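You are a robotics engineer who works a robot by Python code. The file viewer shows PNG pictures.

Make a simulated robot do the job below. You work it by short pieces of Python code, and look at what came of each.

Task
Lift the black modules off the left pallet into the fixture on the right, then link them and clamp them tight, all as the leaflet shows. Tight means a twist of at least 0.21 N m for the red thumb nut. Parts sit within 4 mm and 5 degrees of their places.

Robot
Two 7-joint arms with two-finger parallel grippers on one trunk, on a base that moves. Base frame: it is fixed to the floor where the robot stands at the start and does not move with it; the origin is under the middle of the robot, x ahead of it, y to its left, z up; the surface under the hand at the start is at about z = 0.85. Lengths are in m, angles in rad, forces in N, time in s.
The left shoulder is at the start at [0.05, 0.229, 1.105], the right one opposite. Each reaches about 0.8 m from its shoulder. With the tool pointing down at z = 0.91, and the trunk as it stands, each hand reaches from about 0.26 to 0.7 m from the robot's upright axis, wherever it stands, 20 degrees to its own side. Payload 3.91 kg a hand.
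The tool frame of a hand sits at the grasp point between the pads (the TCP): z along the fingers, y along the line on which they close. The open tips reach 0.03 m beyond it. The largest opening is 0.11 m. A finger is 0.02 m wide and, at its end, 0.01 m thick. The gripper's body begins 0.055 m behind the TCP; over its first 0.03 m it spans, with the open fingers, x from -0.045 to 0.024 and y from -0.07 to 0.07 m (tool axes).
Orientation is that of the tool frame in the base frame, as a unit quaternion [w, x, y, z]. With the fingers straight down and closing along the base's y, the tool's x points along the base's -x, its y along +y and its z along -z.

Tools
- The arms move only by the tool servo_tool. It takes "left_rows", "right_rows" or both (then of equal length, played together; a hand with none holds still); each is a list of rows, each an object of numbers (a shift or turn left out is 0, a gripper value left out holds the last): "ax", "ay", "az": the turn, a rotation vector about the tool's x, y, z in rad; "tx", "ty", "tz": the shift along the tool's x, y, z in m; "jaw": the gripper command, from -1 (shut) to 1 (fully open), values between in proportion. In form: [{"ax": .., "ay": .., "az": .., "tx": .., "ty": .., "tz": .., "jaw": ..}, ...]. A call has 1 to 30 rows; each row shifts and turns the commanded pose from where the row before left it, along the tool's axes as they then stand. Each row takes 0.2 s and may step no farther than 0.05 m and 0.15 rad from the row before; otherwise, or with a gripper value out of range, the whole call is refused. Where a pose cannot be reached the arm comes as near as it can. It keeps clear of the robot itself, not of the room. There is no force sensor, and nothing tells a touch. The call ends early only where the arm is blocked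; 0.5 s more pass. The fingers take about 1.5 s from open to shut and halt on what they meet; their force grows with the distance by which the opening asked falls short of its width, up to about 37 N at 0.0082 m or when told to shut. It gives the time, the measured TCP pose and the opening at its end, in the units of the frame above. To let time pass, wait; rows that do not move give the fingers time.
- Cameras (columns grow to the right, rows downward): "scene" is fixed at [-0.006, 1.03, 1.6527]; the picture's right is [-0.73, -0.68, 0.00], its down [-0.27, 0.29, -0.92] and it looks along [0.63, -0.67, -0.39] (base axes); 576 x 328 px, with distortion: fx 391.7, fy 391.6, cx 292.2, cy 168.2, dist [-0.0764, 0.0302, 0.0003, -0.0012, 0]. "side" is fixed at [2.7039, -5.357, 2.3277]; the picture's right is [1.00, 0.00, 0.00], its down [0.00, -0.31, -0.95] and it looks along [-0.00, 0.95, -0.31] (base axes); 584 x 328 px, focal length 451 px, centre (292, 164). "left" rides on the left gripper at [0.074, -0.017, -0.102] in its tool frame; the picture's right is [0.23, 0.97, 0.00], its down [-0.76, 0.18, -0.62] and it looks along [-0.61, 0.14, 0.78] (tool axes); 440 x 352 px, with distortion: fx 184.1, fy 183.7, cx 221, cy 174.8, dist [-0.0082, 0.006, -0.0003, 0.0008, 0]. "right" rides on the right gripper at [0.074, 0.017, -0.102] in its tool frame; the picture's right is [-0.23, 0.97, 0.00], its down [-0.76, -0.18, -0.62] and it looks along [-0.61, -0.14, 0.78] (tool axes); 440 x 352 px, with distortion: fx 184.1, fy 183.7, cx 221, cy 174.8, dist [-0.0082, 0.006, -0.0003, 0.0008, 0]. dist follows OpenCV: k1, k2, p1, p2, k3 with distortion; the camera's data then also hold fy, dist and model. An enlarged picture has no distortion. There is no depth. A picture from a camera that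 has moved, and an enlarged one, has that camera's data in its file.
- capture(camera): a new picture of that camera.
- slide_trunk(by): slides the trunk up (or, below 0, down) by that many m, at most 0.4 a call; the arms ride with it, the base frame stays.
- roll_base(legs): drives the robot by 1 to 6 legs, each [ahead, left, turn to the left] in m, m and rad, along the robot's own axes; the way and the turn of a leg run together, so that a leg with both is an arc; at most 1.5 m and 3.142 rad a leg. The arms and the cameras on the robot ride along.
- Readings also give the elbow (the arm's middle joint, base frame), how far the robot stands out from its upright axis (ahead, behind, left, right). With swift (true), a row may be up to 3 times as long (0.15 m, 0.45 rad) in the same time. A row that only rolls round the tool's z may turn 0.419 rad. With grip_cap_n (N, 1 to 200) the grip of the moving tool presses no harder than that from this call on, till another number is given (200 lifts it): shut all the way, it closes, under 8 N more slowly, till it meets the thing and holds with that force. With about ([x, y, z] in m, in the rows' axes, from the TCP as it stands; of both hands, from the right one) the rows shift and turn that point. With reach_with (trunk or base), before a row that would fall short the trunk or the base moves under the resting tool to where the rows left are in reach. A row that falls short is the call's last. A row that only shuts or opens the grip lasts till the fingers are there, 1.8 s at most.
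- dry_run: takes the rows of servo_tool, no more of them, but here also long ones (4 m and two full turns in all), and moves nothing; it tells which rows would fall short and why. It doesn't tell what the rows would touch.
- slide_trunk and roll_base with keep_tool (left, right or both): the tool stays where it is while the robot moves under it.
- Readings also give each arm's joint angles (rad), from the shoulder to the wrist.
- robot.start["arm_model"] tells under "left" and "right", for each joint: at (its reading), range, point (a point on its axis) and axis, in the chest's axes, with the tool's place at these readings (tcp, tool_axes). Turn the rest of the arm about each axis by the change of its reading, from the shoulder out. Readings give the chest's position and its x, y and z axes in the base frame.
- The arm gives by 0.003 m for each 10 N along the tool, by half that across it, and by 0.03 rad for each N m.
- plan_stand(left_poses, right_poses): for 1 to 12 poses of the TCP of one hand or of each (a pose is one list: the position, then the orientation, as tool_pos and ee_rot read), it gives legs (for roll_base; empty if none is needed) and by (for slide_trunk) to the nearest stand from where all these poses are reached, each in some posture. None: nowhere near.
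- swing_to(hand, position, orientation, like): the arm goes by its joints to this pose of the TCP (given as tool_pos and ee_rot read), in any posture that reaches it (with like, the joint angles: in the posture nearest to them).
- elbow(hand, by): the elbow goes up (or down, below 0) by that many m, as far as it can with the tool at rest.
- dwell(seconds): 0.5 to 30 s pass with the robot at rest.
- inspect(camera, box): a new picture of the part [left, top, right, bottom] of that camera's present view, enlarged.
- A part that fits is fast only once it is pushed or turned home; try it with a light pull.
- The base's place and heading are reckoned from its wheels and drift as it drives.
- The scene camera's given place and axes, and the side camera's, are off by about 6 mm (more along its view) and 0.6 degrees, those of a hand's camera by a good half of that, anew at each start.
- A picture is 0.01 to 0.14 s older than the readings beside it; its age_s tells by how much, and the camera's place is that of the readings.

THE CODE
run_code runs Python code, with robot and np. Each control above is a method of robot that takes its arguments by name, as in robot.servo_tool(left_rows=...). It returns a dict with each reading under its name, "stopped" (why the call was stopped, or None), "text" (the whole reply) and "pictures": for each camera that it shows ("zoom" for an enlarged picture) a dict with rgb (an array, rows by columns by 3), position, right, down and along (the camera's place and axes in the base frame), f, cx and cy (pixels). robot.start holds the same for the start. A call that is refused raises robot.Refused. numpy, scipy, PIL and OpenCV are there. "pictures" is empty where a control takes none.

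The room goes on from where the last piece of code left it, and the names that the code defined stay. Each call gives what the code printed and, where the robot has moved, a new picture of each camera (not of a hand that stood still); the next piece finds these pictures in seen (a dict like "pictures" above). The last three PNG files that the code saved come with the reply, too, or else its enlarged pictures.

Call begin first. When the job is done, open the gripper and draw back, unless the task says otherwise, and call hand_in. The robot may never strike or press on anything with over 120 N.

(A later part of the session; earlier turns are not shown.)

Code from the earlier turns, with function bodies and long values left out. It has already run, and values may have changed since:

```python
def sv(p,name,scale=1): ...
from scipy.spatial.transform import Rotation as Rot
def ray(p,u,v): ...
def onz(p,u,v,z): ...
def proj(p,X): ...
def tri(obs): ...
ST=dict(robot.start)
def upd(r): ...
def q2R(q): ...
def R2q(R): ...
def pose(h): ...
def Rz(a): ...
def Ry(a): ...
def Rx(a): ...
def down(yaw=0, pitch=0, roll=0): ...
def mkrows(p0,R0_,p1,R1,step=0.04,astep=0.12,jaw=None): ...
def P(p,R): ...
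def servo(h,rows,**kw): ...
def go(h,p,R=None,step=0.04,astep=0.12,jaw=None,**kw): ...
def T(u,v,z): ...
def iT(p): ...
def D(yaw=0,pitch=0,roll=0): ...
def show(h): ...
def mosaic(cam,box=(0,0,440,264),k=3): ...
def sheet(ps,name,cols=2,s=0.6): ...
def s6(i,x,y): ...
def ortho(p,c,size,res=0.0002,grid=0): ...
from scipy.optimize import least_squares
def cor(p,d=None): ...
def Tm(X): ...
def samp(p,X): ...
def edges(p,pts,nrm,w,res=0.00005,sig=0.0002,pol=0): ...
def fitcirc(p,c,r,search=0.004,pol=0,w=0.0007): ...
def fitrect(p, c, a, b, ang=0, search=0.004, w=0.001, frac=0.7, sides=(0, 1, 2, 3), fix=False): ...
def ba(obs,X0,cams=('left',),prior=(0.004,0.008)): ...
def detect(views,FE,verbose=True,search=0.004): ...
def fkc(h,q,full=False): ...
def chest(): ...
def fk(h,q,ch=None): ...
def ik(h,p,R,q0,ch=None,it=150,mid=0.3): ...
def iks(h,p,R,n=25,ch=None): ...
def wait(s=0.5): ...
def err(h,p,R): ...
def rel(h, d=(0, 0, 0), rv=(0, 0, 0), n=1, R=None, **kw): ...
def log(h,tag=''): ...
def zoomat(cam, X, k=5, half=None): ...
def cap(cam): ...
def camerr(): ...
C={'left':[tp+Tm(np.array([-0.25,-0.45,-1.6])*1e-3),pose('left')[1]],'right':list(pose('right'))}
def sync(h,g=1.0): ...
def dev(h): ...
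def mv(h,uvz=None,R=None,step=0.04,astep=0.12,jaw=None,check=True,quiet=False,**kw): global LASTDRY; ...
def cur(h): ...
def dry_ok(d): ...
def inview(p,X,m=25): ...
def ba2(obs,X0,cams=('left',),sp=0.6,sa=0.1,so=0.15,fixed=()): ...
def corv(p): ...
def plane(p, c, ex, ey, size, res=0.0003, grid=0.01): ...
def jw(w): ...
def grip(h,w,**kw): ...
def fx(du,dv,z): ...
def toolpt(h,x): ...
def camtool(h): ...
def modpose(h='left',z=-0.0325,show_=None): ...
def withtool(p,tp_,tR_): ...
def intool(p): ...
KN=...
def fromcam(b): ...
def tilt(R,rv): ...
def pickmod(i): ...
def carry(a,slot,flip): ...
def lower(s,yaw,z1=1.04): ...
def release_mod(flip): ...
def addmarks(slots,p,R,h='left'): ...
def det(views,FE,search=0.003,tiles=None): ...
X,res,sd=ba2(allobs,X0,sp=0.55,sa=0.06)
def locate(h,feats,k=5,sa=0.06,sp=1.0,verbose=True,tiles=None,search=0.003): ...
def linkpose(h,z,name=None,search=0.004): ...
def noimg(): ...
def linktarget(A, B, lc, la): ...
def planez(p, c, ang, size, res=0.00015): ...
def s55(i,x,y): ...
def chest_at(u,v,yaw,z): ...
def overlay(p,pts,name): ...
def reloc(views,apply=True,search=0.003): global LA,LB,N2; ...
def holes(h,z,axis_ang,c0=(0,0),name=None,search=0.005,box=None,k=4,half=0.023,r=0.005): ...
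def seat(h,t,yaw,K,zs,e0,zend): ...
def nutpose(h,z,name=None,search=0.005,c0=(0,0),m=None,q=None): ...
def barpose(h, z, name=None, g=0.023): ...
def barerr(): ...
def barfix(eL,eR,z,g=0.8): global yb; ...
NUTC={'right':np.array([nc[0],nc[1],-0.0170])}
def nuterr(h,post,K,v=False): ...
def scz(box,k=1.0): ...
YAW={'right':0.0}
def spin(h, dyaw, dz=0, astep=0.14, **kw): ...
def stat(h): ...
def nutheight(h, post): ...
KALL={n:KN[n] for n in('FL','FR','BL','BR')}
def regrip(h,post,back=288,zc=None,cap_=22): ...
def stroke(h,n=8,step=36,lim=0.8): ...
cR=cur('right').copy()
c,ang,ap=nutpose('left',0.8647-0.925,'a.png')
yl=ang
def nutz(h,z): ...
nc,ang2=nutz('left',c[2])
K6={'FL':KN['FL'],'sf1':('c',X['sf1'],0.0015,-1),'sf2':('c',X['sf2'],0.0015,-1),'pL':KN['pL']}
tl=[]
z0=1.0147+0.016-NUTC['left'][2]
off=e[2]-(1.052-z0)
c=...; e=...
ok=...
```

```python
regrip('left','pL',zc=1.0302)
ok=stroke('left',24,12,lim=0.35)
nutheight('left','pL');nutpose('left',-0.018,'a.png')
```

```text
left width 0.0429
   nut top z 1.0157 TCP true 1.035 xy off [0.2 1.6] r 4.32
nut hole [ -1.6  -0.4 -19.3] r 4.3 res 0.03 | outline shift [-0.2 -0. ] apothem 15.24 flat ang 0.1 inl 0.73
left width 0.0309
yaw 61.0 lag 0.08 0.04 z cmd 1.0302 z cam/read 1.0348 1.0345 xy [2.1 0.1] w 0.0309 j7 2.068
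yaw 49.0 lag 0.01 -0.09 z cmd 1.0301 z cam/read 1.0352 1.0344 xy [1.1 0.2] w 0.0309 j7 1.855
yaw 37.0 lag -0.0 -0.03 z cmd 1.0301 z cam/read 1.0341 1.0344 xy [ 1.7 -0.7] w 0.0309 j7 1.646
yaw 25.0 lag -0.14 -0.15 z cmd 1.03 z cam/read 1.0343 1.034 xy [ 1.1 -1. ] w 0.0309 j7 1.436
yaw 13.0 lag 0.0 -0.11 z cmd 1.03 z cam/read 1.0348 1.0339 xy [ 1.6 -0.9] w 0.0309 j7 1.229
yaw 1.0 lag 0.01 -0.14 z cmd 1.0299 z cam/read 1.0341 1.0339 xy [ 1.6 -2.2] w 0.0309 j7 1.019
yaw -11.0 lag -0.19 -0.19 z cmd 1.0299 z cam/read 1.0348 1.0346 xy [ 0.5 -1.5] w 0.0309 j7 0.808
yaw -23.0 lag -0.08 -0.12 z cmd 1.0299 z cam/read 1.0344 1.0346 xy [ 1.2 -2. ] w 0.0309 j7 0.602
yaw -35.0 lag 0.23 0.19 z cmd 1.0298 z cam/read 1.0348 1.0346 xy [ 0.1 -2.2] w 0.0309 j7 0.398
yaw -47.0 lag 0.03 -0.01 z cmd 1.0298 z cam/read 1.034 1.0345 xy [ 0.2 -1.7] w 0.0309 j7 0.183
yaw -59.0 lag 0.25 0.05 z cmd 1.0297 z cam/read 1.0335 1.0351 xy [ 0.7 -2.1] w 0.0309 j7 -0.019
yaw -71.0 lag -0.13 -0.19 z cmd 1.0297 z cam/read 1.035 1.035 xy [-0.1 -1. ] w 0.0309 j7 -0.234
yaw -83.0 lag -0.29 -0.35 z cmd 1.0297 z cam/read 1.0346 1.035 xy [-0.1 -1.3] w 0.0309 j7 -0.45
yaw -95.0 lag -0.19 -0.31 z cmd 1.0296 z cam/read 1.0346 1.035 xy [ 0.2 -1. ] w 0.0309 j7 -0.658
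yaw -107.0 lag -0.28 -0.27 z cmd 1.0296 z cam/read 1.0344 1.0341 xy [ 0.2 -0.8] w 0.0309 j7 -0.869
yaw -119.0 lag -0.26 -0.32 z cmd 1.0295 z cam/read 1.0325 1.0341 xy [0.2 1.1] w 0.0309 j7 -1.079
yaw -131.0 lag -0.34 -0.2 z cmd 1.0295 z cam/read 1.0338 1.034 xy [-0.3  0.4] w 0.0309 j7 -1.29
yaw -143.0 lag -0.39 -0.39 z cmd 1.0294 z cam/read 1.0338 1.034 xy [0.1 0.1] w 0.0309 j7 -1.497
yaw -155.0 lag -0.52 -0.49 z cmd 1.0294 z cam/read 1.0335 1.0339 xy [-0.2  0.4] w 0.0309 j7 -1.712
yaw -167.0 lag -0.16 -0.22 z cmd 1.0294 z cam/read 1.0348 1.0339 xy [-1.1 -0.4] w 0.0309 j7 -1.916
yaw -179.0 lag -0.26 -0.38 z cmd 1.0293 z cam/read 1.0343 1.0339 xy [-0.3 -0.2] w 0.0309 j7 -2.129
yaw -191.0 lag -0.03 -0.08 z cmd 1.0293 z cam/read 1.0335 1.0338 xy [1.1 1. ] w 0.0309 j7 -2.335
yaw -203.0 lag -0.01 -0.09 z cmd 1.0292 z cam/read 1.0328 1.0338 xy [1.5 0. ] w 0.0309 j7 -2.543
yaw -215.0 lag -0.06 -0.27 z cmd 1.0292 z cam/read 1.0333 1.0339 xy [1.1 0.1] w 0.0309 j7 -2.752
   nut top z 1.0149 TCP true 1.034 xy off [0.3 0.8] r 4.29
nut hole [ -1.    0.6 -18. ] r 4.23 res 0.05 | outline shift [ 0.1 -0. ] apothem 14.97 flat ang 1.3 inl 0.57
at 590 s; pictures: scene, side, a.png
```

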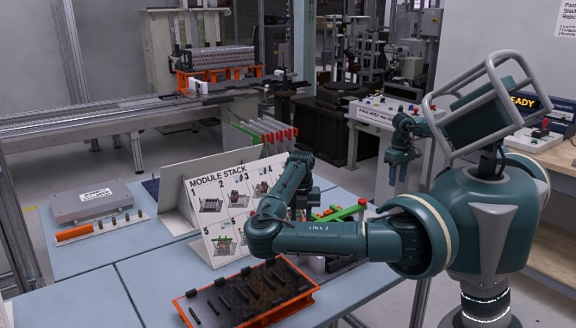

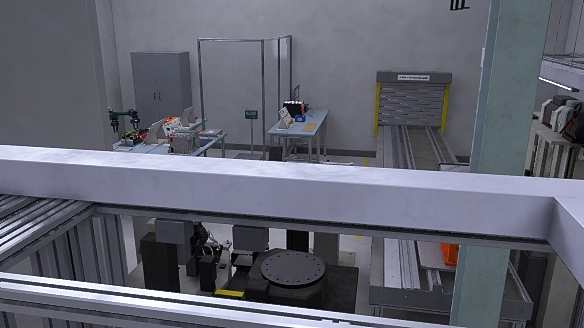

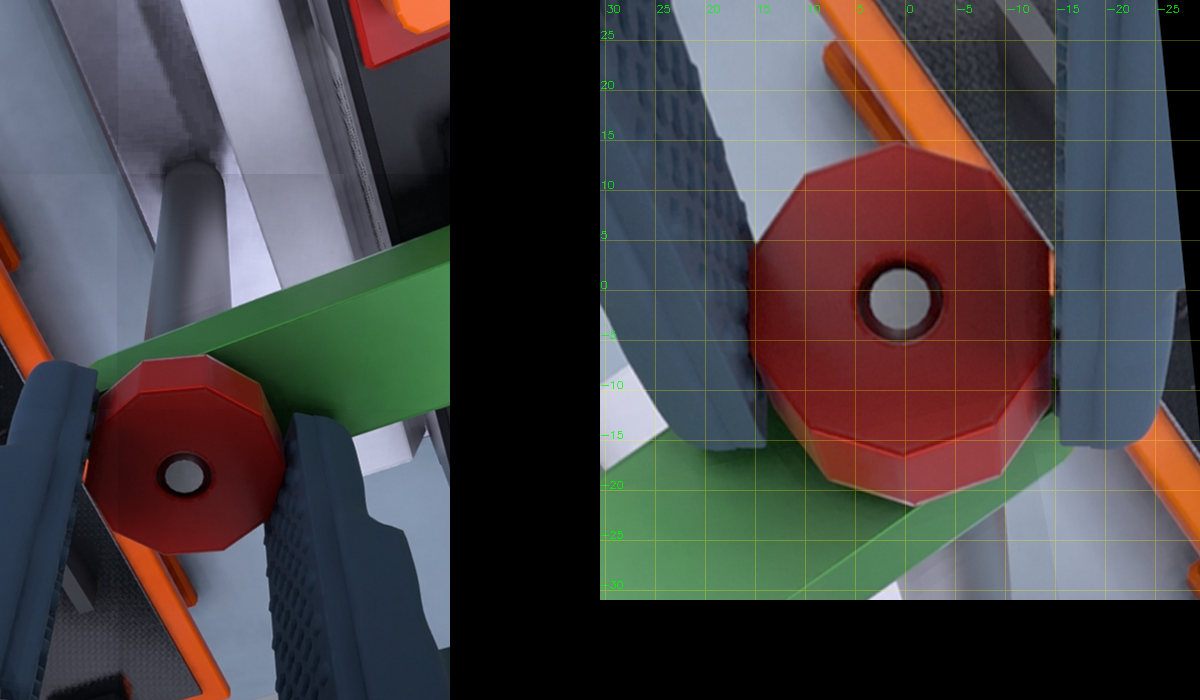

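```python
def nutang(h,z=-0.0185):
    m=zoomat(h,toolpt(h,[0,0,0.018]),6);q=intool(m)
    c,r,e=fitcirc(q,[0,0,z],0.00435,search=0.002)
    # angle from the near flats only (the two beside the fingers are partly hidden)
    a=np.radians(np.r_[np.arange(-60,61,1.5),np.arange(125,236,1.5)]);N=np.stack([np.cos(a),np.sin(a),0*a],1)
    s,g=edges(q,c+0.0153*N,N,0.0012);rr=0.0153+s
    def f(x):
        pts=rr[:,None]*N[:,:2]-x[:2];an=np.arctan2(pts[:,1],pts[:,0]);dd=(an-x[3]+np.pi/10)%(np.pi/5)-np.pi/10
        return (np.linalg.norm(pts,axis=1)*np.cos(dd)-x[2])*1000
    best=min((least_squares(f,[0,0,0.015,np.radians(p0)],loss='cauchy',f_scale=0.05,x_scale=[1e-3,1e-3,1e-3,0.1]) for p0 in range(0,36,6)),key=lambda s:s.cost)
    return (np.degrees(best.x[3])-90+18)%36-18
def tight(h,n,step,lim,base=0.0,slip=4):
    for i in range(n):
        spin(h,-step,astep=0.06);l=stat(h);a=nutang(h);print('      nut in hand',round(a,1))
        if l-base>lim or a>slip: print('resistance');return True
    return False
regrip('left','pL',back=252)
print(nutang('left'));stat('left')
tight('left',30,6,0.5);noimg()
```

```text
left width 0.043
   nut top z 1.0149 TCP true 1.0345 xy off [-0.4 -0. ] r 4.34
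nut hole [  0.4  -0.3 -19.6] r 4.33 res 0.0 | outline shift [-0.1  0. ] apothem 15.22 flat ang 0.8 inl 0.72
left width 0.0308
0.8203384931997277
yaw 37.0 lag 0.01 -0.03 z cmd 1.0292 z cam/read 1.0347 1.0331 xy [ 1.2 -1.9] w 0.0308 j7 1.632
yaw 31.0 lag 0.11 0.11 z cmd 1.0292 z cam/read 1.0344 1.0331 xy [ 0.1 -2.3] w 0.0308 j7 1.534
      nut in hand 0.8
yaw 25.0 lag 0.05 -0.04 z cmd 1.0292 z cam/read 1.0339 1.0331 xy [ 0.5 -2.1] w 0.0308 j7 1.435
      nut in hand 0.8
yaw 19.0 lag 0.11 -0.14 z cmd 1.0292 z cam/read 1.035 1.033 xy [ 1.3 -2.6] w 0.0308 j7 1.335
      nut in hand 0.8
yaw 13.0 lag 0.35 0.24 z cmd 1.0292 z cam/read 1.0353 1.033 xy [ 0.5 -1.1] w 0.0308 j7 1.234
      nut in hand 0.8
yaw 7.0 lag 0.11 0.17 z cmd 1.0292 z cam/read 1.0338 1.033 xy [ 1.3 -1.3] w 0.0308 j7 1.124
      nut in hand 0.8
yaw 1.0 lag 0.12 -0.03 z cmd 1.0292 z cam/read 1.0348 1.033 xy [-0.9 -1.1] w 0.0308 j7 1.023
      nut in hand 0.9
yaw -5.0 lag 0.13 -0.03 z cmd 1.0292 z cam/read 1.0341 1.033 xy [ 1.1 -1.3] w 0.0308 j7 0.918
      nut in hand 0.8
yaw -11.0 lag 0.07 -0.06 z cmd 1.0292 z cam/read 1.0339 1.033 xy [ 0.5 -0.8] w 0.0308 j7 0.812
      nut in hand 1.0
yaw -17.0 lag 0.18 0.08 z cmd 1.0292 z cam/read 1.0344 1.0329 xy [ 0. -1.] w 0.0308 j7 0.709
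      nut in hand 1.0
yaw -23.0 lag 0.01 -0.23 z cmd 1.0292 z cam/read 1.034 1.0329 xy [-0.7 -0.5] w 0.0308 j7 0.602
      nut in hand 1.0
yaw -29.0 lag 0.28 0.33 z cmd 1.0292 z cam/read 1.0345 1.0329 xy [-0.7 -0.2] w 0.0308 j7 0.503
      nut in hand 1.1
yaw -35.0 lag 0.14 0.09 z cmd 1.0292 z cam/read 1.0347 1.0329 xy [-0.8  0.2] w 0.0308 j7 0.396
      nut in hand 1.2
yaw -41.0 lag 0.05 0.19 z cmd 1.0292 z cam/read 1.0341 1.0329 xy [-0.1 -0.7] w 0.0308 j7 0.29
      nut in hand 1.1
yaw -47.0 lag 0.17 0.14 z cmd 1.0292 z cam/read 1.0342 1.0329 xy [-0.  -0.6] w 0.0308 j7 0.187
      nut in hand 1.5
yaw -53.0 lag 0.03 -0.07 z cmd 1.0292 z cam/read 1.0344 1.0329 xy [-0.3  0.2] w 0.0308 j7 0.08
      nut in hand 1.7
yaw -59.0 lag 0.4 0.4 z cmd 1.0292 z cam/read 1.0345 1.0329 xy [-0.3 -0.4] w 0.0308 j7 -0.019
      nut in hand 1.7
yaw -65.0 lag 0.24 0.07 z cmd 1.0292 z cam/read 1.0338 1.0329 xy [ 0.6 -0.3] w 0.0308 j7 -0.127
      nut in hand 1.8
yaw -71.0 lag 0.06 -0.03 z cmd 1.0292 z cam/read 1.0345 1.0347 xy [-0.2  0.8] w 0.0308 j7 -0.236
      nut in hand 6.8
resistance
at 609 s; pictures: scene, left, side, a.png
```

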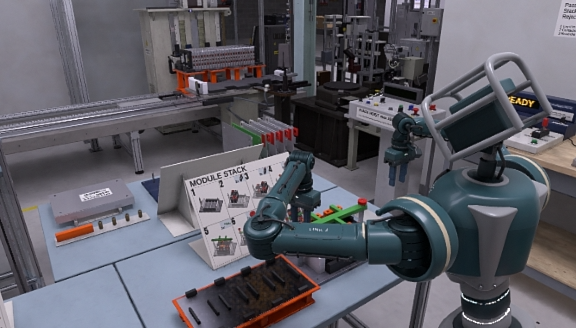

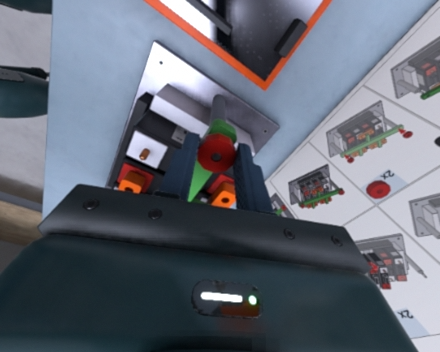

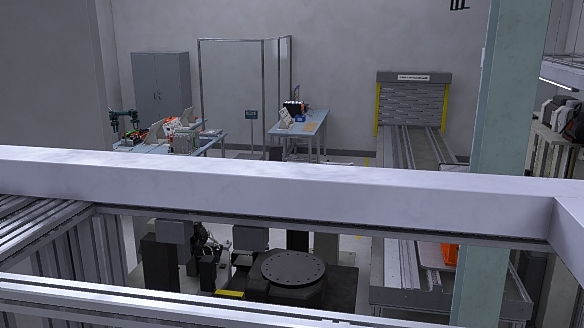

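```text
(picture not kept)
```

```python
def trueyaw(h):
    p,R=locate(h,KALL,search=0.002,verbose=False,sa=0.15)
    return np.degrees(iT(Rot.from_matrix(R@C[h][1].T).as_rotvec()))[2]
def meas(h,tag=''):
    l=trueyaw(h);a=nutang(h);b=cap(h);p,R=fromcam(b);l2=np.degrees(iT(Rot.from_matrix(R@C[h][1].T).as_rotvec()))[2]
    print(tag,'yaw',round(YAW[h],1),'lag',round(l,2),round(l2,2),round(dev(h)[1][2],2),'nut in hand',round(a,1),'nut abs',round(YAW[h]+l+a,1),'w',ST[h+'_grip_width']);return l,a
meas('left','22N')
grip('left',0,grip_cap_n=200);wait(0.5);meas('left','full')
for i in range(16):
    spin('left',-3);l,a=meas('left')
    if l>1.2 or a>11: break
nutpose('left',-0.019,'a.png')
```

```text
22N yaw -71.0 lag 0.13 0.06 -0.03 nut in hand 7.1 nut abs -63.7 w 0.0308
left width 0.0307
full yaw -71.0 lag 0.05 -0.01 -0.03 nut in hand 7.1 nut abs -63.8 w 0.0307
 yaw -74.0 lag 0.49 0.38 0.37 nut in hand 7.5 nut abs -66.0 w 0.0307
 yaw -77.0 lag 0.16 0.14 -0.03 nut in hand 7.5 nut abs -69.3 w 0.0307
 yaw -80.0 lag 0.4 0.34 0.21 nut in hand 9.8 nut abs -69.8 w 0.0302
 yaw -83.0 lag 0.2 0.14 -0.03 nut in hand 12.7 nut abs -70.1 w 0.0302
nut hole [  1.    0.5 -19. ] r 4.28 res 0.01 | outline shift [-0.  0.] apothem 15.04 flat ang 12.6 inl 0.53
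at 613 s; pictures: scene, left, side, a.png
```

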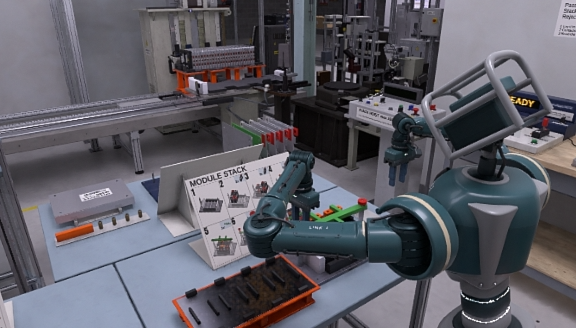

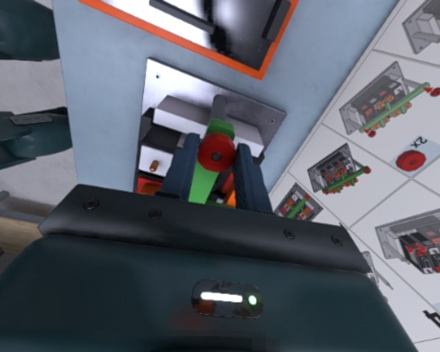

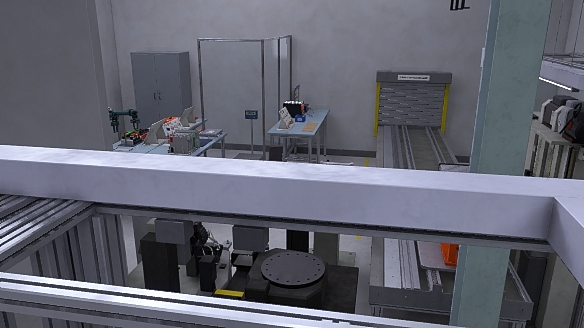

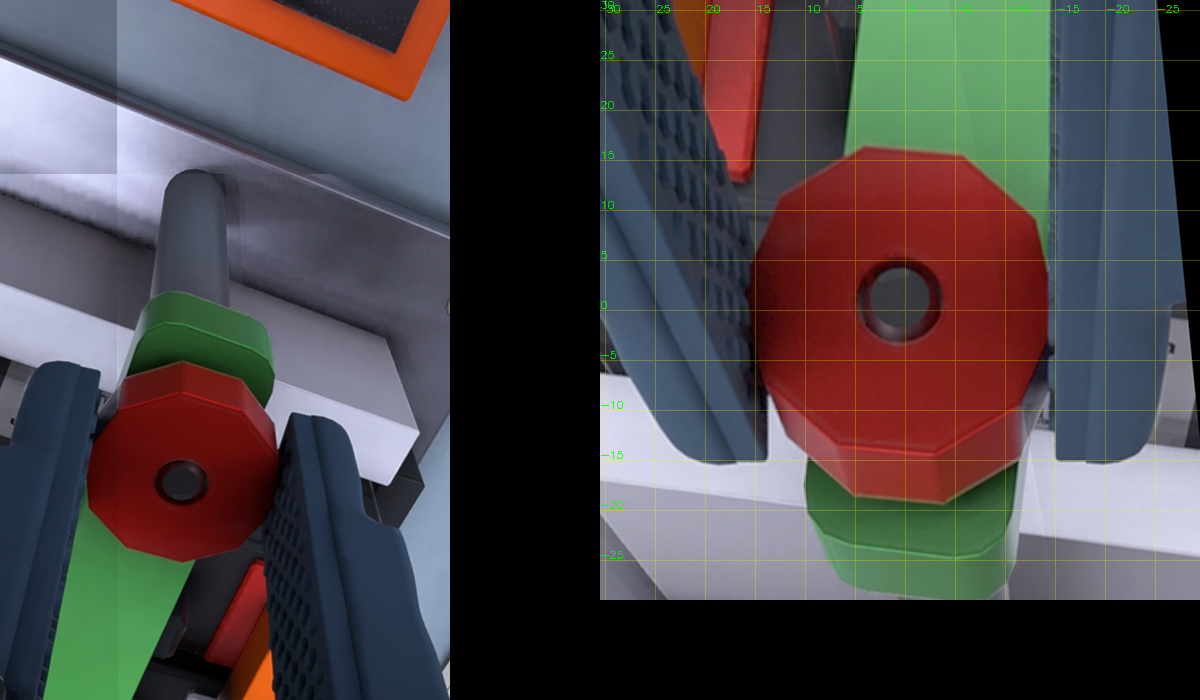

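```python
def lagrun(h,n,step,nut=True):
    L=[];A=[]
    for i in range(n):
        spin(h,-step,astep=0.2);l=trueyaw(h);L.append(l)
        if nut: A.append((YAW[h]+l+nutang(h)+18)%36-18)
    print('lag',np.round(L,2),'mean',round(np.mean(L[1:]),2),'+-',round(np.std(L[1:])/np.sqrt(n-1),2))
    if nut: print('nut abs mod 36',np.round(A,1))
    return np.array(L)
grip('left',0.043);spin('left',-YAW['left']+12,astep=0.3);spin('left',-8)
Lf=lagrun('left',12,6,False)
spin('left',80,astep=0.3);spin('left',-8)
zt,pt=nutheight('left','pL');c,ang,ap=nutpose('left',zt-pt[2])
grip('left',0);wait();meas('left')
Ls_=lagrun('left',12,6);noimg()
```

```text
left width 0.0429
lag [-0.11 -0.05 -0.03 -0.24  0.03 -0.05  0.04  0.15  0.17  0.1   0.04  0.01] mean 0.02 +- 0.03
   nut top z 1.0145 TCP true 1.0347 xy off [-0.6  0.3] r 4.35
nut hole [  0.6  -0.6 -20.2] r 4.33 res 0.0 | outline shift [-0.2  0. ] apothem 15.27 flat ang -1.6 inl 0.77
left width 0.0307
 yaw 4.0 lag -0.33 -0.25 -0.48 nut in hand -1.6 nut abs 2.0 w 0.0307
lag [0.62 0.57 0.77 0.49 0.89 0.72 0.78 0.72 0.55 0.26 0.75 0.71] mean 0.66 +- 0.05
nut abs mod 36 [ -3.1  -9.1 -15.   14.7   9.2   3.1  -2.7  -6.5  -7.1  -7.3  -8.3 -13.5]
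at 632 s; pictures: scene, left, side, a.png
```

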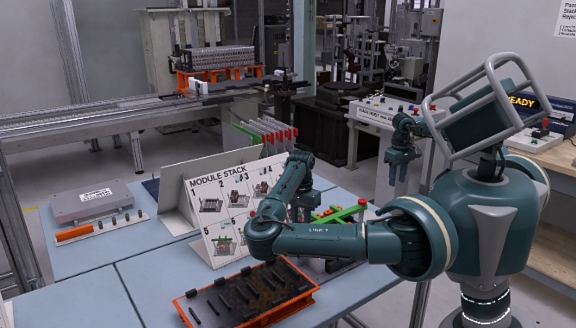

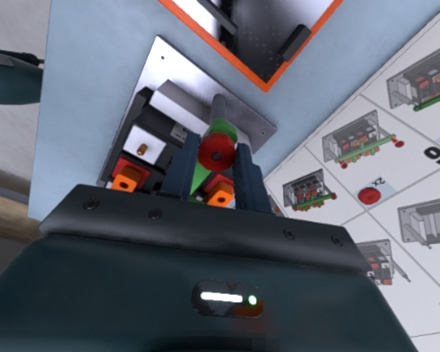

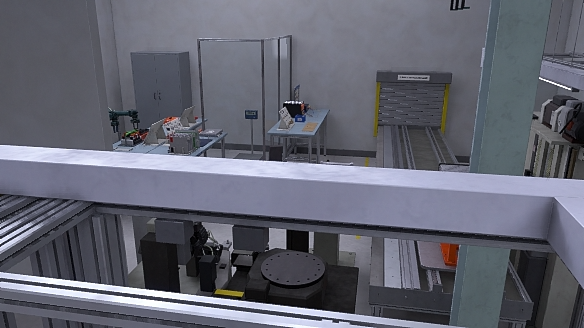

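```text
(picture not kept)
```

```python
grip('left',0.043);wait();nutheight('left','pL');meas('left','released')
cL=cur('left').copy()
mv('left',cL*[1,1,0]+[0,0,1.08],step=0.015);mv('left',(0.60,0.52,1.08))
mv('right',(cR[0],cR[1],1.08),D(36));YAW['right']=36.0
mv('right',(cR[0],cR[1],1.05),step=0.015)
zt,pt=nutheight('right','pR');c,ang,ap=nutpose('right',zt-pt[2])
d=X['pR']-pt
mv('right',(cR[0]+d[0]*0.7,cR[1]+d[1]*0.7,cur('right')[2]+1.0325-pt[2]),step=0.006)
zt,pt=nutheight('right','pR');c,ang,ap=nutpose('right',zt-pt[2],'a.png')
Rf=lagrun('right',12,18,False)
```

```text
left width 0.0437
   nut top z 1.0145 TCP true 1.0347 xy off [-1.2  1. ] r 4.34
released yaw -68.0 lag 0.09 0.05 0.01 nut in hand -17.8 nut abs -85.8 w 0.0437
left cmd [0.6306 0.3801 1.08  ] dev mm [-0.8  0.1  4.4] deg [-0.1   0.06  0.01] w 0.0437 q [ 1.6   0.81 -1.33  1.79  1.65 -1.82 -0.18]
left cmd [0.6  0.52 1.08] dev mm [ 1.3 -1.8  6.2] deg [-0.2   0.11 -0.15] w 0.0437 q [ 1.63  1.19 -1.34  1.84  1.67 -1.84 -0.51]
right cmd [0.6313 0.1146 1.08  ] dev mm [-1.4  2.   4.3] deg [-0.35  0.23  0.05] w 0.0431 q [ 1.7   0.37 -1.42  1.58 -1.44  1.77 -2.56]
right cmd [0.6313 0.1146 1.05  ] dev mm [-3.3  1.5  5. ] deg [-0.14  0.32 -0.17] w 0.0431 q [ 1.65  0.39 -1.45  1.62 -1.48  1.72 -2.55]
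   nut top z 1.0314 TCP true 1.0556 xy off [-1.7  0.5] r 4.89
nut hole [  1.   -4.4 -24.2] r 4.29 res 0.26 | outline shift [-0.1 -0.7] apothem 14.66 flat ang -0.3 inl 0.23
right cmd [0.6325 0.1143 1.0269] dev mm [-0.4  2.   3.9] deg [-0.14  0.32 -0.17] w 0.0431 q [ 1.61  0.39 -1.48  1.62 -1.52  1.68 -2.56]
   nut top z 1.0155 TCP true 1.0301 xy off [1.3 0.5] r 4.34
nut hole [ -1.2   0.4 -14.6] r 4.34 res 0.0 | outline shift [-0.2 -0. ] apothem 15.28 flat ang 0.5 inl 0.71
lag [ 0.19  0.1  -0.08 -0.08  0.02 -0.01 -0.1   0.12  0.01  0.97  1.97  3.1 ] mean 0.55 +- 0.3
at 649 s; pictures: scene, right, left, side, a.png
```

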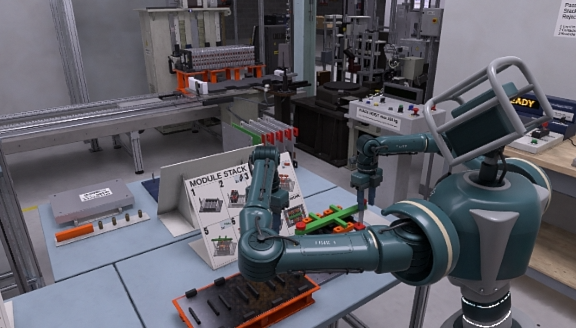

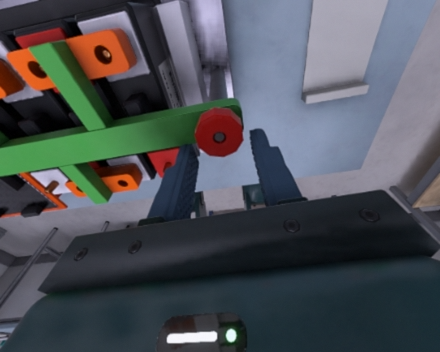

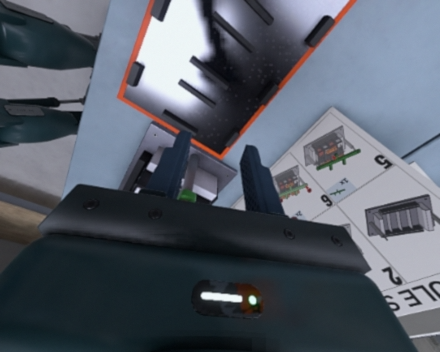

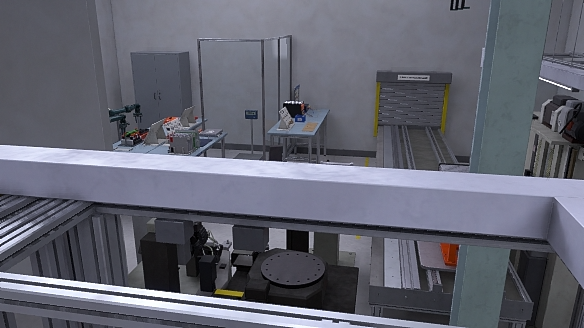

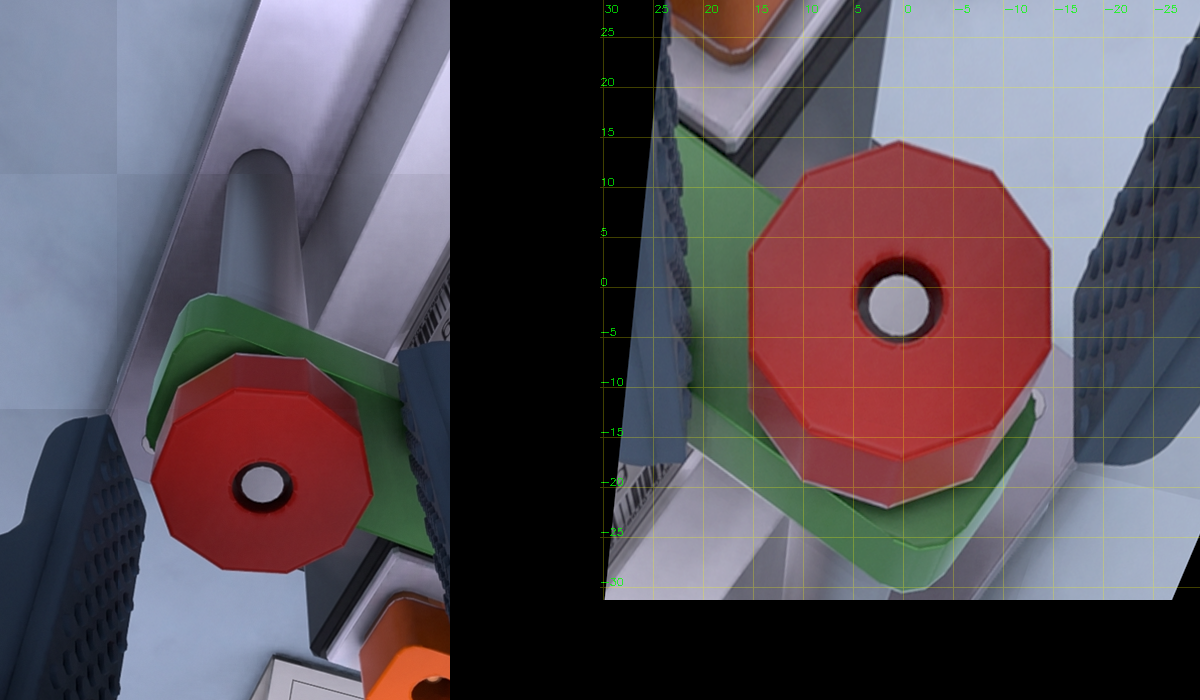

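```python
print(dev('right'))
im0=scz([343,185,383,215],1.2)
spin('right',54,astep=0.12);print(dev('right'))
im1=scz([343,185,383,215],1.2)
mv('right',cur('right')+[0,0,0.006],step=0.003);print(dev('right'))
zt,pt=nutheight('right','pR')
im2=scz([343,185,383,215],1.2)
sheet([im0,im1,im2],'a.png',cols=2,s=1)
```

```text
(array([-20.0163,   1.4108,   2.0657]), array([-0.4364,  3.53  ,  3.0532]))
(array([-1.6603,  0.0012,  1.9657]), array([-0.1473,  0.4489,  0.1943]))
right cmd [0.6325 0.1143 1.0329] dev mm [-1.9  0.4  2.8] deg [-0.09  0.35  0.19] w 0.0429 q [ 1.65  0.4  -1.52  1.63 -1.49  1.65  0.26]
(array([-1.9292,  0.3585,  2.7657]), array([-0.0862,  0.3519,  0.1943]))
   nut top z 1.0153 TCP true 1.0351 xy off [ 0.3 -0.4] r 4.29
at 652 s; pictures: scene, right, left, side, a.png
```

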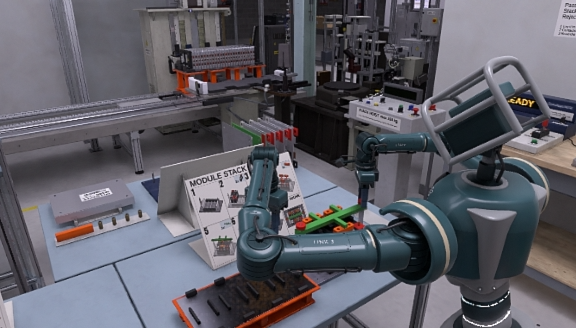

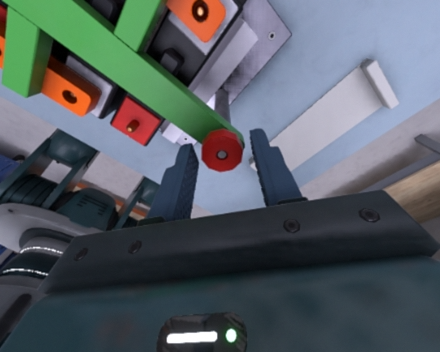

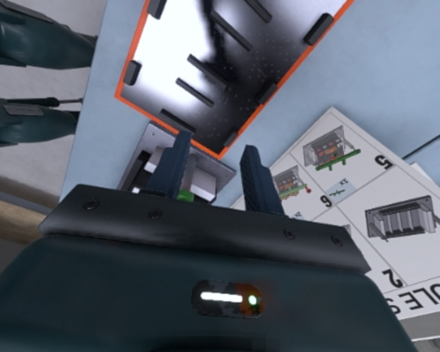

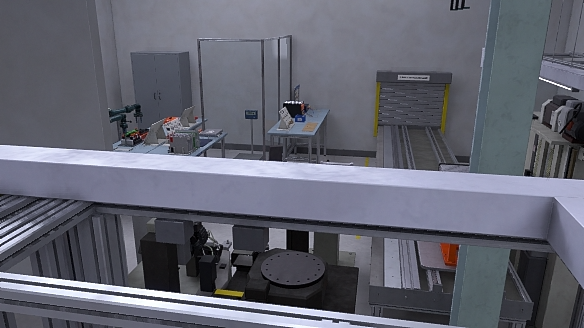

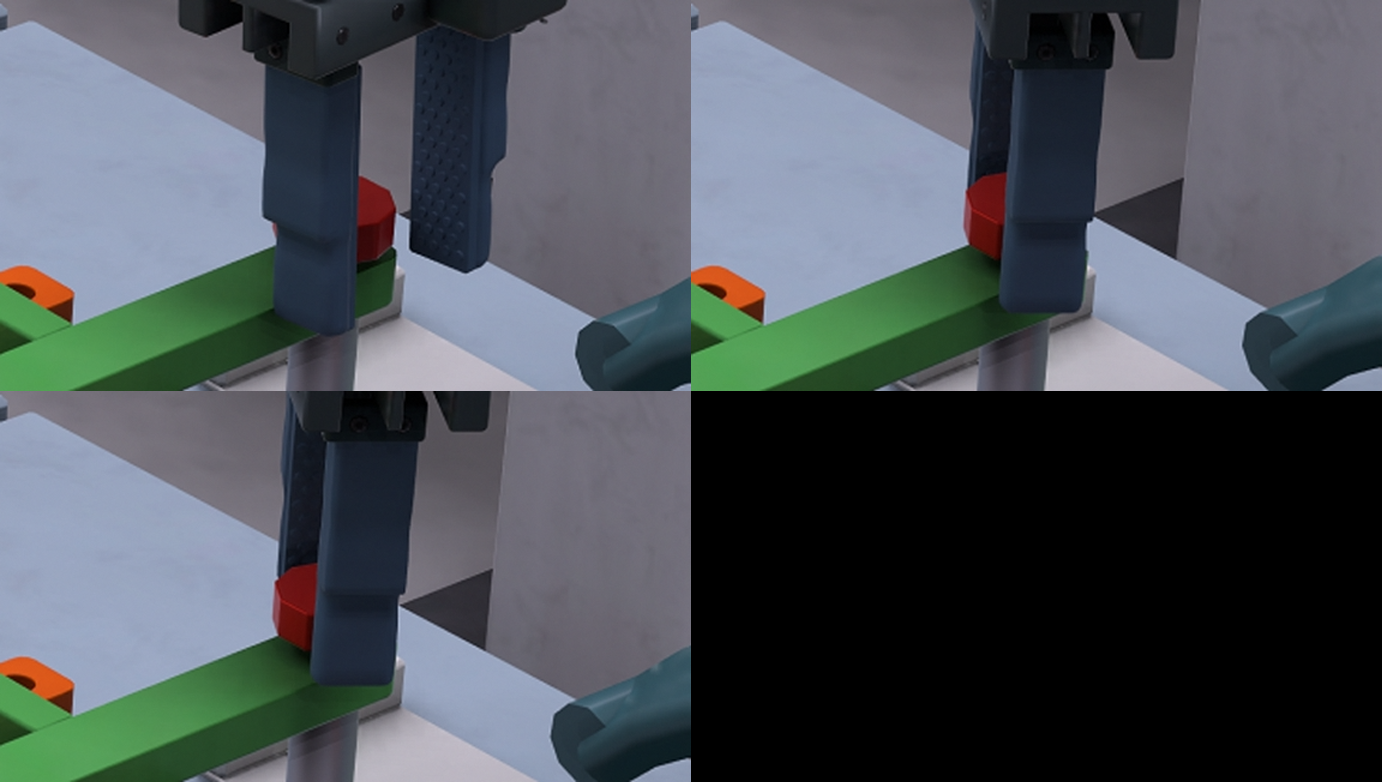

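```python
def spin(h,dyaw,dz=0,astep=0.14,**kw):
    k=max(1,int(np.ceil(abs(dyaw)/18-1e-9)))
    for j in range(k):
        p0,Ra=C[h];d=dyaw/k;n=max(1,int(np.ceil(abs(np.radians(d))/astep)))
        rows=[dict(az=float(-np.radians(d)/n),tz=float(-dz/k/n)) if dz else dict(az=float(-np.radians(d)/n)) for i in range(n)]
        r=servo(h,rows,**kw)
        C[h]=[p0+Ra[:,2]*(-dz/k),Ra@Rot.from_rotvec([0,0,-np.radians(d)]).as_matrix()];YAW[h]+=d
        if r['stopped']: raise RuntimeError(r['stopped'])
        e,a=dev(h)
        if np.linalg.norm(e[:2])>5 or np.linalg.norm(a)>1.5 or ST[h+'_tool_pos'][2]<1.0315: raise RuntimeError('guard %s %s %s'%(e,a,ST[h+'_tool_pos']))
    return r
spin('right',162,astep=0.2)
zt,pt=nutheight('right','pR');c,ang,ap=nutpose('right',zt-pt[2])
if np.linalg.norm(c[:2])>0.001: mv('right',cur('right')+Rz(YAW['right'])@np.array([c[0],c[1],0])*0.5,quiet=True)
grip('right',0,grip_cap_n=200);wait();meas('right')
for i in range(12):
    spin('right',-18);l,a=meas('right')
    if l>0.5 or a>4: print('resistance');break
nutheight('right','pR');noimg()
```

```text
nut top z 1.0157 TCP true 1.036 xy off [ 1.3 -1. ] r 4.35
nut hole [ -0.5   1.8 -20.3] r 4.33 res 0.0 | outline shift [-0.2  0. ] apothem 15.26 flat ang 0.1 inl 0.81
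right width 0.0308
 yaw 36.0 lag 0.3 0.22 0.17 nut in hand 0.3 nut abs 36.6 w 0.0308
 yaw 18.0 lag 0.2 0.09 0.08 nut in hand 0.1 nut abs 18.2 w 0.0308
 yaw 0.0 lag 0.23 0.12 -0.04 nut in hand 0.1 nut abs 0.4 w 0.0308
 yaw -18.0 lag 0.17 0.13 0.02 nut in hand 0.0 nut abs -17.8 w 0.0308
 yaw -36.0 lag 0.16 0.05 0.09 nut in hand 0.0 nut abs -35.8 w 0.0308
 yaw -54.0 lag 0.16 -0.02 -0.18 nut in hand 0.2 nut abs -53.6 w 0.0308
 yaw -72.0 lag 0.36 0.22 0.1 nut in hand 0.1 nut abs -71.5 w 0.0308
 yaw -90.0 lag 0.26 0.17 0.26 nut in hand -0.1 nut abs -89.8 w 0.0308
 yaw -108.0 lag 0.09 0.02 -0.01 nut in hand 0.2 nut abs -107.7 w 0.0308
 yaw -126.0 lag 0.25 0.14 0.19 nut in hand 0.2 nut abs -125.6 w 0.0308
 yaw -144.0 lag 0.08 0.13 0.05 nut in hand 0.3 nut abs -143.7 w 0.0308
 yaw -162.0 lag 0.08 0.05 -0.03 nut in hand 0.2 nut abs -161.7 w 0.0308
 yaw -180.0 lag 0.27 0.06 0.07 nut in hand 0.4 nut abs -179.3 w 0.0308
   nut top z 1.0151 TCP true 1.0348 xy off [-0.3  0.3] r 4.25
at 671 s; pictures: scene, right, side, a.png
```

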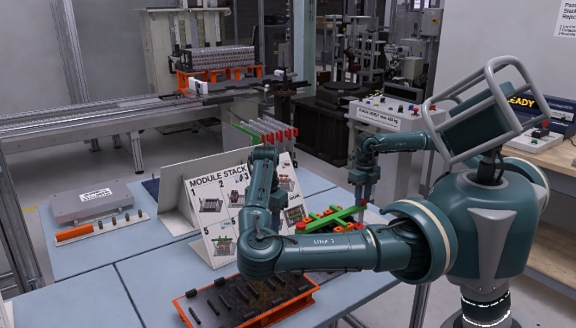

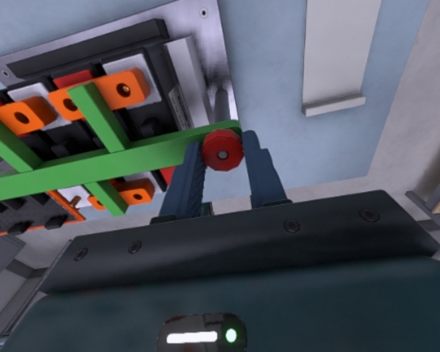

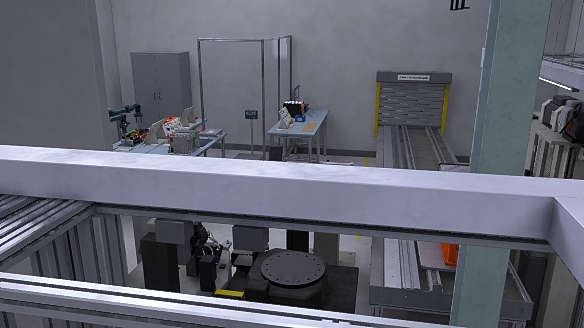

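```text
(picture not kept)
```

```python
regrip('right','pR',back=216,cap_=200);meas('right')
hist=[]
for i in range(20):
    spin('right',-12);l,a=meas('right');hist.append(l)
    if np.mean(hist[-2:])>0.68 or a>5: print('resistance');break
nutheight('right','pR');noimg()
```

```text
right width 0.043
   nut top z 1.0152 TCP true 1.0358 xy off [0.4 0.6] r 4.35
nut hole [ -0.7   0.1 -20.7] r 4.34 res 0.0 | outline shift [-0.2  0. ] apothem 15.22 flat ang -0.3 inl 0.8
right width 0.0308
 yaw 36.0 lag 0.29 0.24 0.28 nut in hand 0.2 nut abs 36.5 w 0.0308
 yaw 24.0 lag 0.26 0.2 0.18 nut in hand 0.2 nut abs 24.4 w 0.0308
 yaw 12.0 lag 0.08 -0.04 0.0 nut in hand 0.0 nut abs 12.1 w 0.0308
 yaw 0.0 lag 0.07 -0.05 -0.04 nut in hand 0.1 nut abs 0.2 w 0.0308
 yaw -12.0 lag 0.08 0.03 0.03 nut in hand -0.0 nut abs -11.9 w 0.0308
 yaw -24.0 lag 0.4 0.37 0.32 nut in hand 0.0 nut abs -23.6 w 0.0308
 yaw -36.0 lag 0.38 0.37 0.14 nut in hand -0.0 nut abs -35.6 w 0.0308
 yaw -48.0 lag 0.38 0.21 0.25 nut in hand 0.0 nut abs -47.6 w 0.0308
 yaw -60.0 lag 0.3 0.16 0.19 nut in hand -0.0 nut abs -59.7 w 0.0308
 yaw -72.0 lag 0.54 0.44 0.43 nut in hand 0.0 nut abs -71.4 w 0.0308
 yaw -84.0 lag 0.46 0.4 0.35 nut in hand 0.0 nut abs -83.5 w 0.0308
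 yaw -96.0 lag 0.61 0.51 0.55 nut in hand 0.1 nut abs -95.3 w 0.0308
 yaw -108.0 lag 0.57 0.32 0.41 nut in hand 0.2 nut abs -107.2 w 0.0308
 yaw -120.0 lag 0.65 0.58 0.61 nut in hand 0.2 nut abs -119.2 w 0.0308
 yaw -132.0 lag 0.76 0.6 0.57 nut in hand 0.3 nut abs -130.9 w 0.0308
resistance
   nut top z 1.0142 TCP true 1.035 xy off [-0.4 -0.4] r 4.25
at 694 s; pictures: scene, right, side, a.png
```

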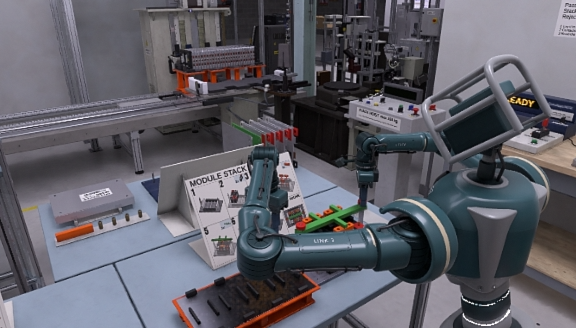

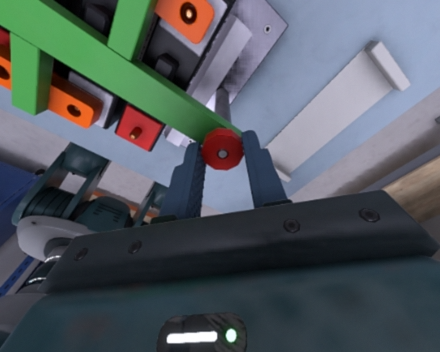

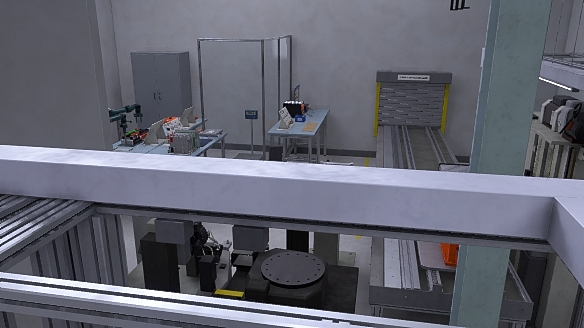

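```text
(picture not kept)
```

```python
for i in range(4):
    spin('right',-6);l,a=meas('right')
    if l>0.95 or a>3: break
grip('right',0.043);wait();meas('right','released');nutheight('right','pR')
mv('right',cur('right')*[1,1,0]+[0,0,1.08],step=0.015);mv('right',(0.60,-0.02,1.08),D(-60))
YAW['left']=4.0
mv('left',(cL[0],cL[1],1.08),D(YAW['left']))
mv('left',(cL[0],cL[1],1.036),step=0.012);wait()
zt,pt=nutheight('left','pL');c,ang,ap=nutpose('left',zt-pt[2],'a.png')
```

```text
yaw -138.0 lag 0.58 0.68 0.56 nut in hand 3.7 nut abs -133.7 w 0.0306
right width 0.0427
released yaw -138.0 lag 0.08 0.02 -0.02 nut in hand 4.2 nut abs -133.7 w 0.0427
   nut top z 1.0143 TCP true 1.0357 xy off [-0.2  0.5] r 4.28
right cmd [0.6318 0.1148 1.08  ] dev mm [-2.8  1.3  4.5] deg [-0.1  -0.05  0.09] w 0.0427 q [ 1.75  0.38 -1.5   1.59 -1.4   1.7   0.47]
right cmd [ 0.6  -0.02  1.08] dev mm [-0.1 -0.3  2.8] deg [-0.05 -0.1   0.44] w 0.0427 q [ 1.68  0.81 -1.41  1.87 -1.42  1.78 -1.04]
left cmd [0.6306 0.3801 1.08  ] dev mm [-0.5  0.   5.3] deg [0.45 0.06 0.1 ] w 0.0437 q [ 1.69  0.81 -1.39  1.77  1.7  -1.82  1.08]
left cmd [0.6306 0.3801 1.036 ] dev mm [-1.9 -2.2  4.8] deg [ 0.23  0.03 -0.02] w 0.0437 q [ 1.6   0.83 -1.42  1.81  1.63 -1.74  1.08]
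   nut top z 1.0201 TCP true 1.0417 xy off [-2.5 -1. ] r 4.5
nut hole [ -0.5   0.1 -21.5] r 4.16 res 0.0 | outline shift [-0.2 -0. ] apothem 14.67 flat ang -17.6 inl 0.77
at 705 s; pictures: scene, right, left, side, a.png
```

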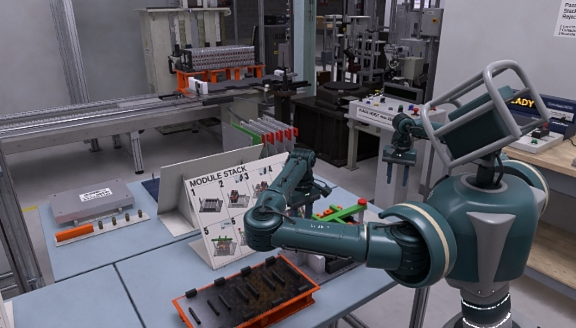

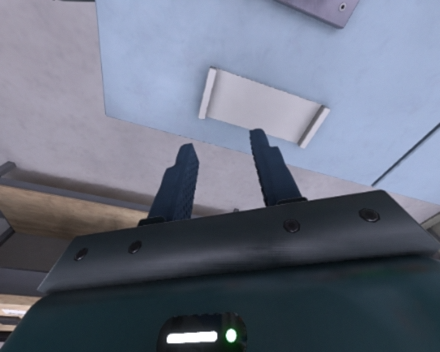

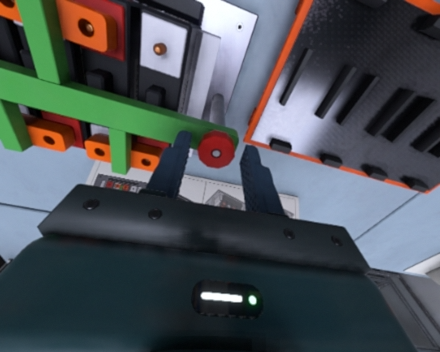

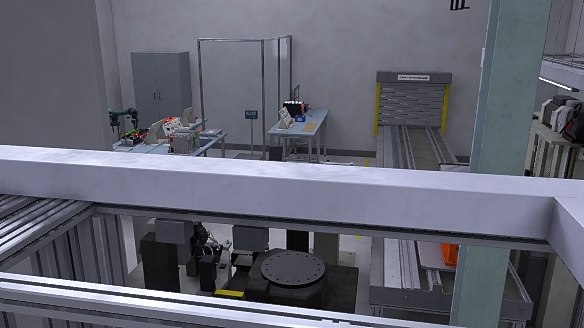

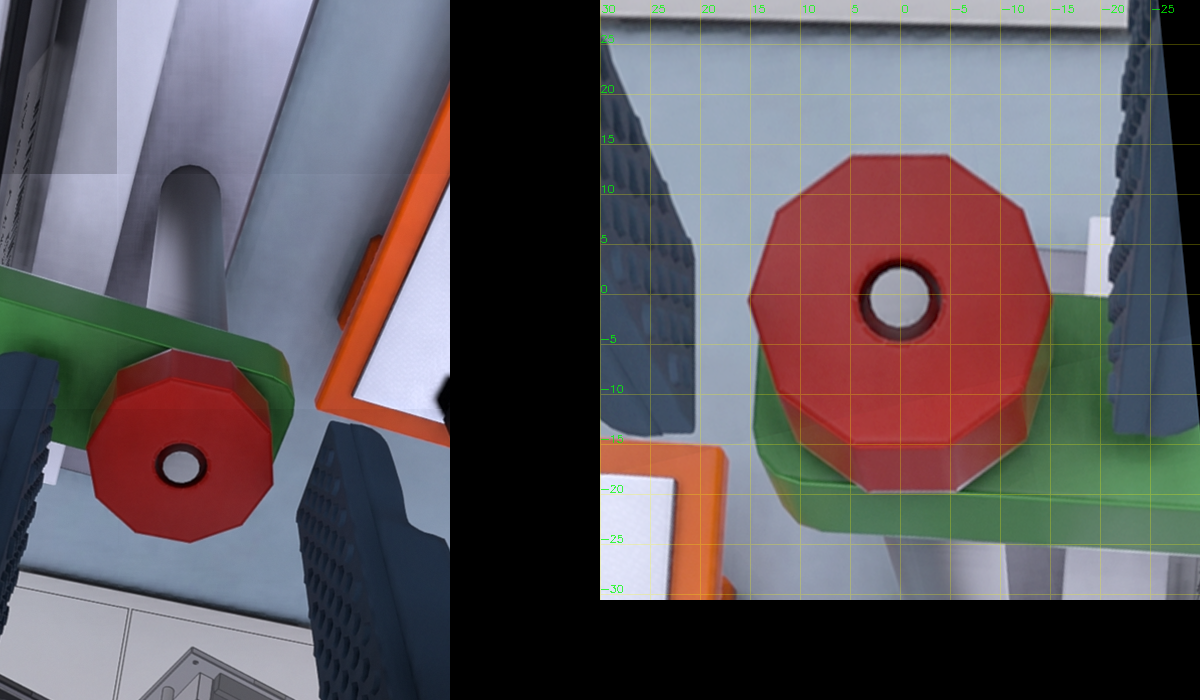

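```python
c0=cur('left');mv('left',(c0[0]+0.0017,c0[1]+0.0007,c0[2]-0.006),step=0.003,quiet=True)
spin('left',-17.6)
zt,pt=nutheight('left','pL');c,ang,ap=nutpose('left',zt-pt[2])
assert 1.033<pt[2]<1.038 and np.linalg.norm(c[:2])<0.003
meas('left','open')
grip('left',0,grip_cap_n=200);wait();meas('left','gripped')
for i in range(3):
    spin('left',-4);l,a=meas('left')
    if a>3: break
grip('left',0.043);wait();meas('left','released');nutheight('left','pL');noimg()
```

```text
nut top z 1.0147 TCP true 1.0351 xy off [ 1.6 -0.1] r 4.34
nut hole [ -1.6  -0.6 -20.4] r 4.33 res 0.0 | outline shift [-0.1 -0. ] apothem 15.21 flat ang 0.2 inl 0.69
open yaw -13.6 lag -0.15 -0.16 -0.13 nut in hand -0.0 nut abs -13.8 w 0.0437
left width 0.0308
gripped yaw -13.6 lag -0.22 -0.22 -0.24 nut in hand 0.1 nut abs -13.7 w 0.0308
 yaw -17.6 lag 0.51 0.51 0.46 nut in hand 2.8 nut abs -14.3 w 0.0308
 yaw -21.6 lag 0.43 0.44 0.2 nut in hand 6.1 nut abs -15.0 w 0.0305
left width 0.0423
released yaw -21.6 lag -0.22 -0.18 -0.27 nut in hand 7.0 nut abs -14.8 w 0.0423
   nut top z 1.0149 TCP true 1.0354 xy off [0.9 1.5] r 4.35
at 711 s; pictures: scene, left, side, a.png
```

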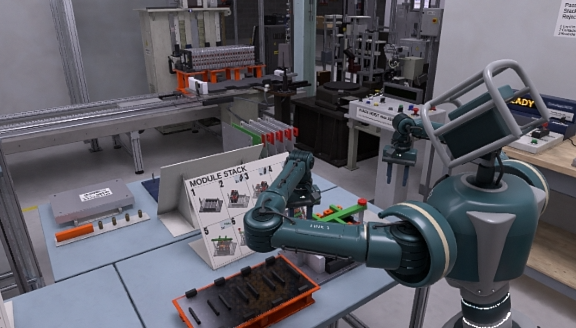

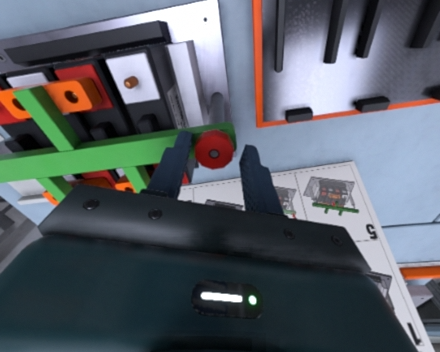

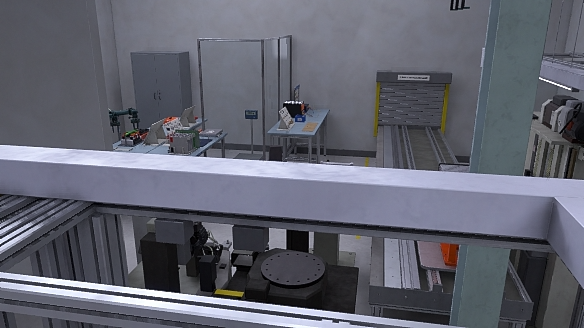

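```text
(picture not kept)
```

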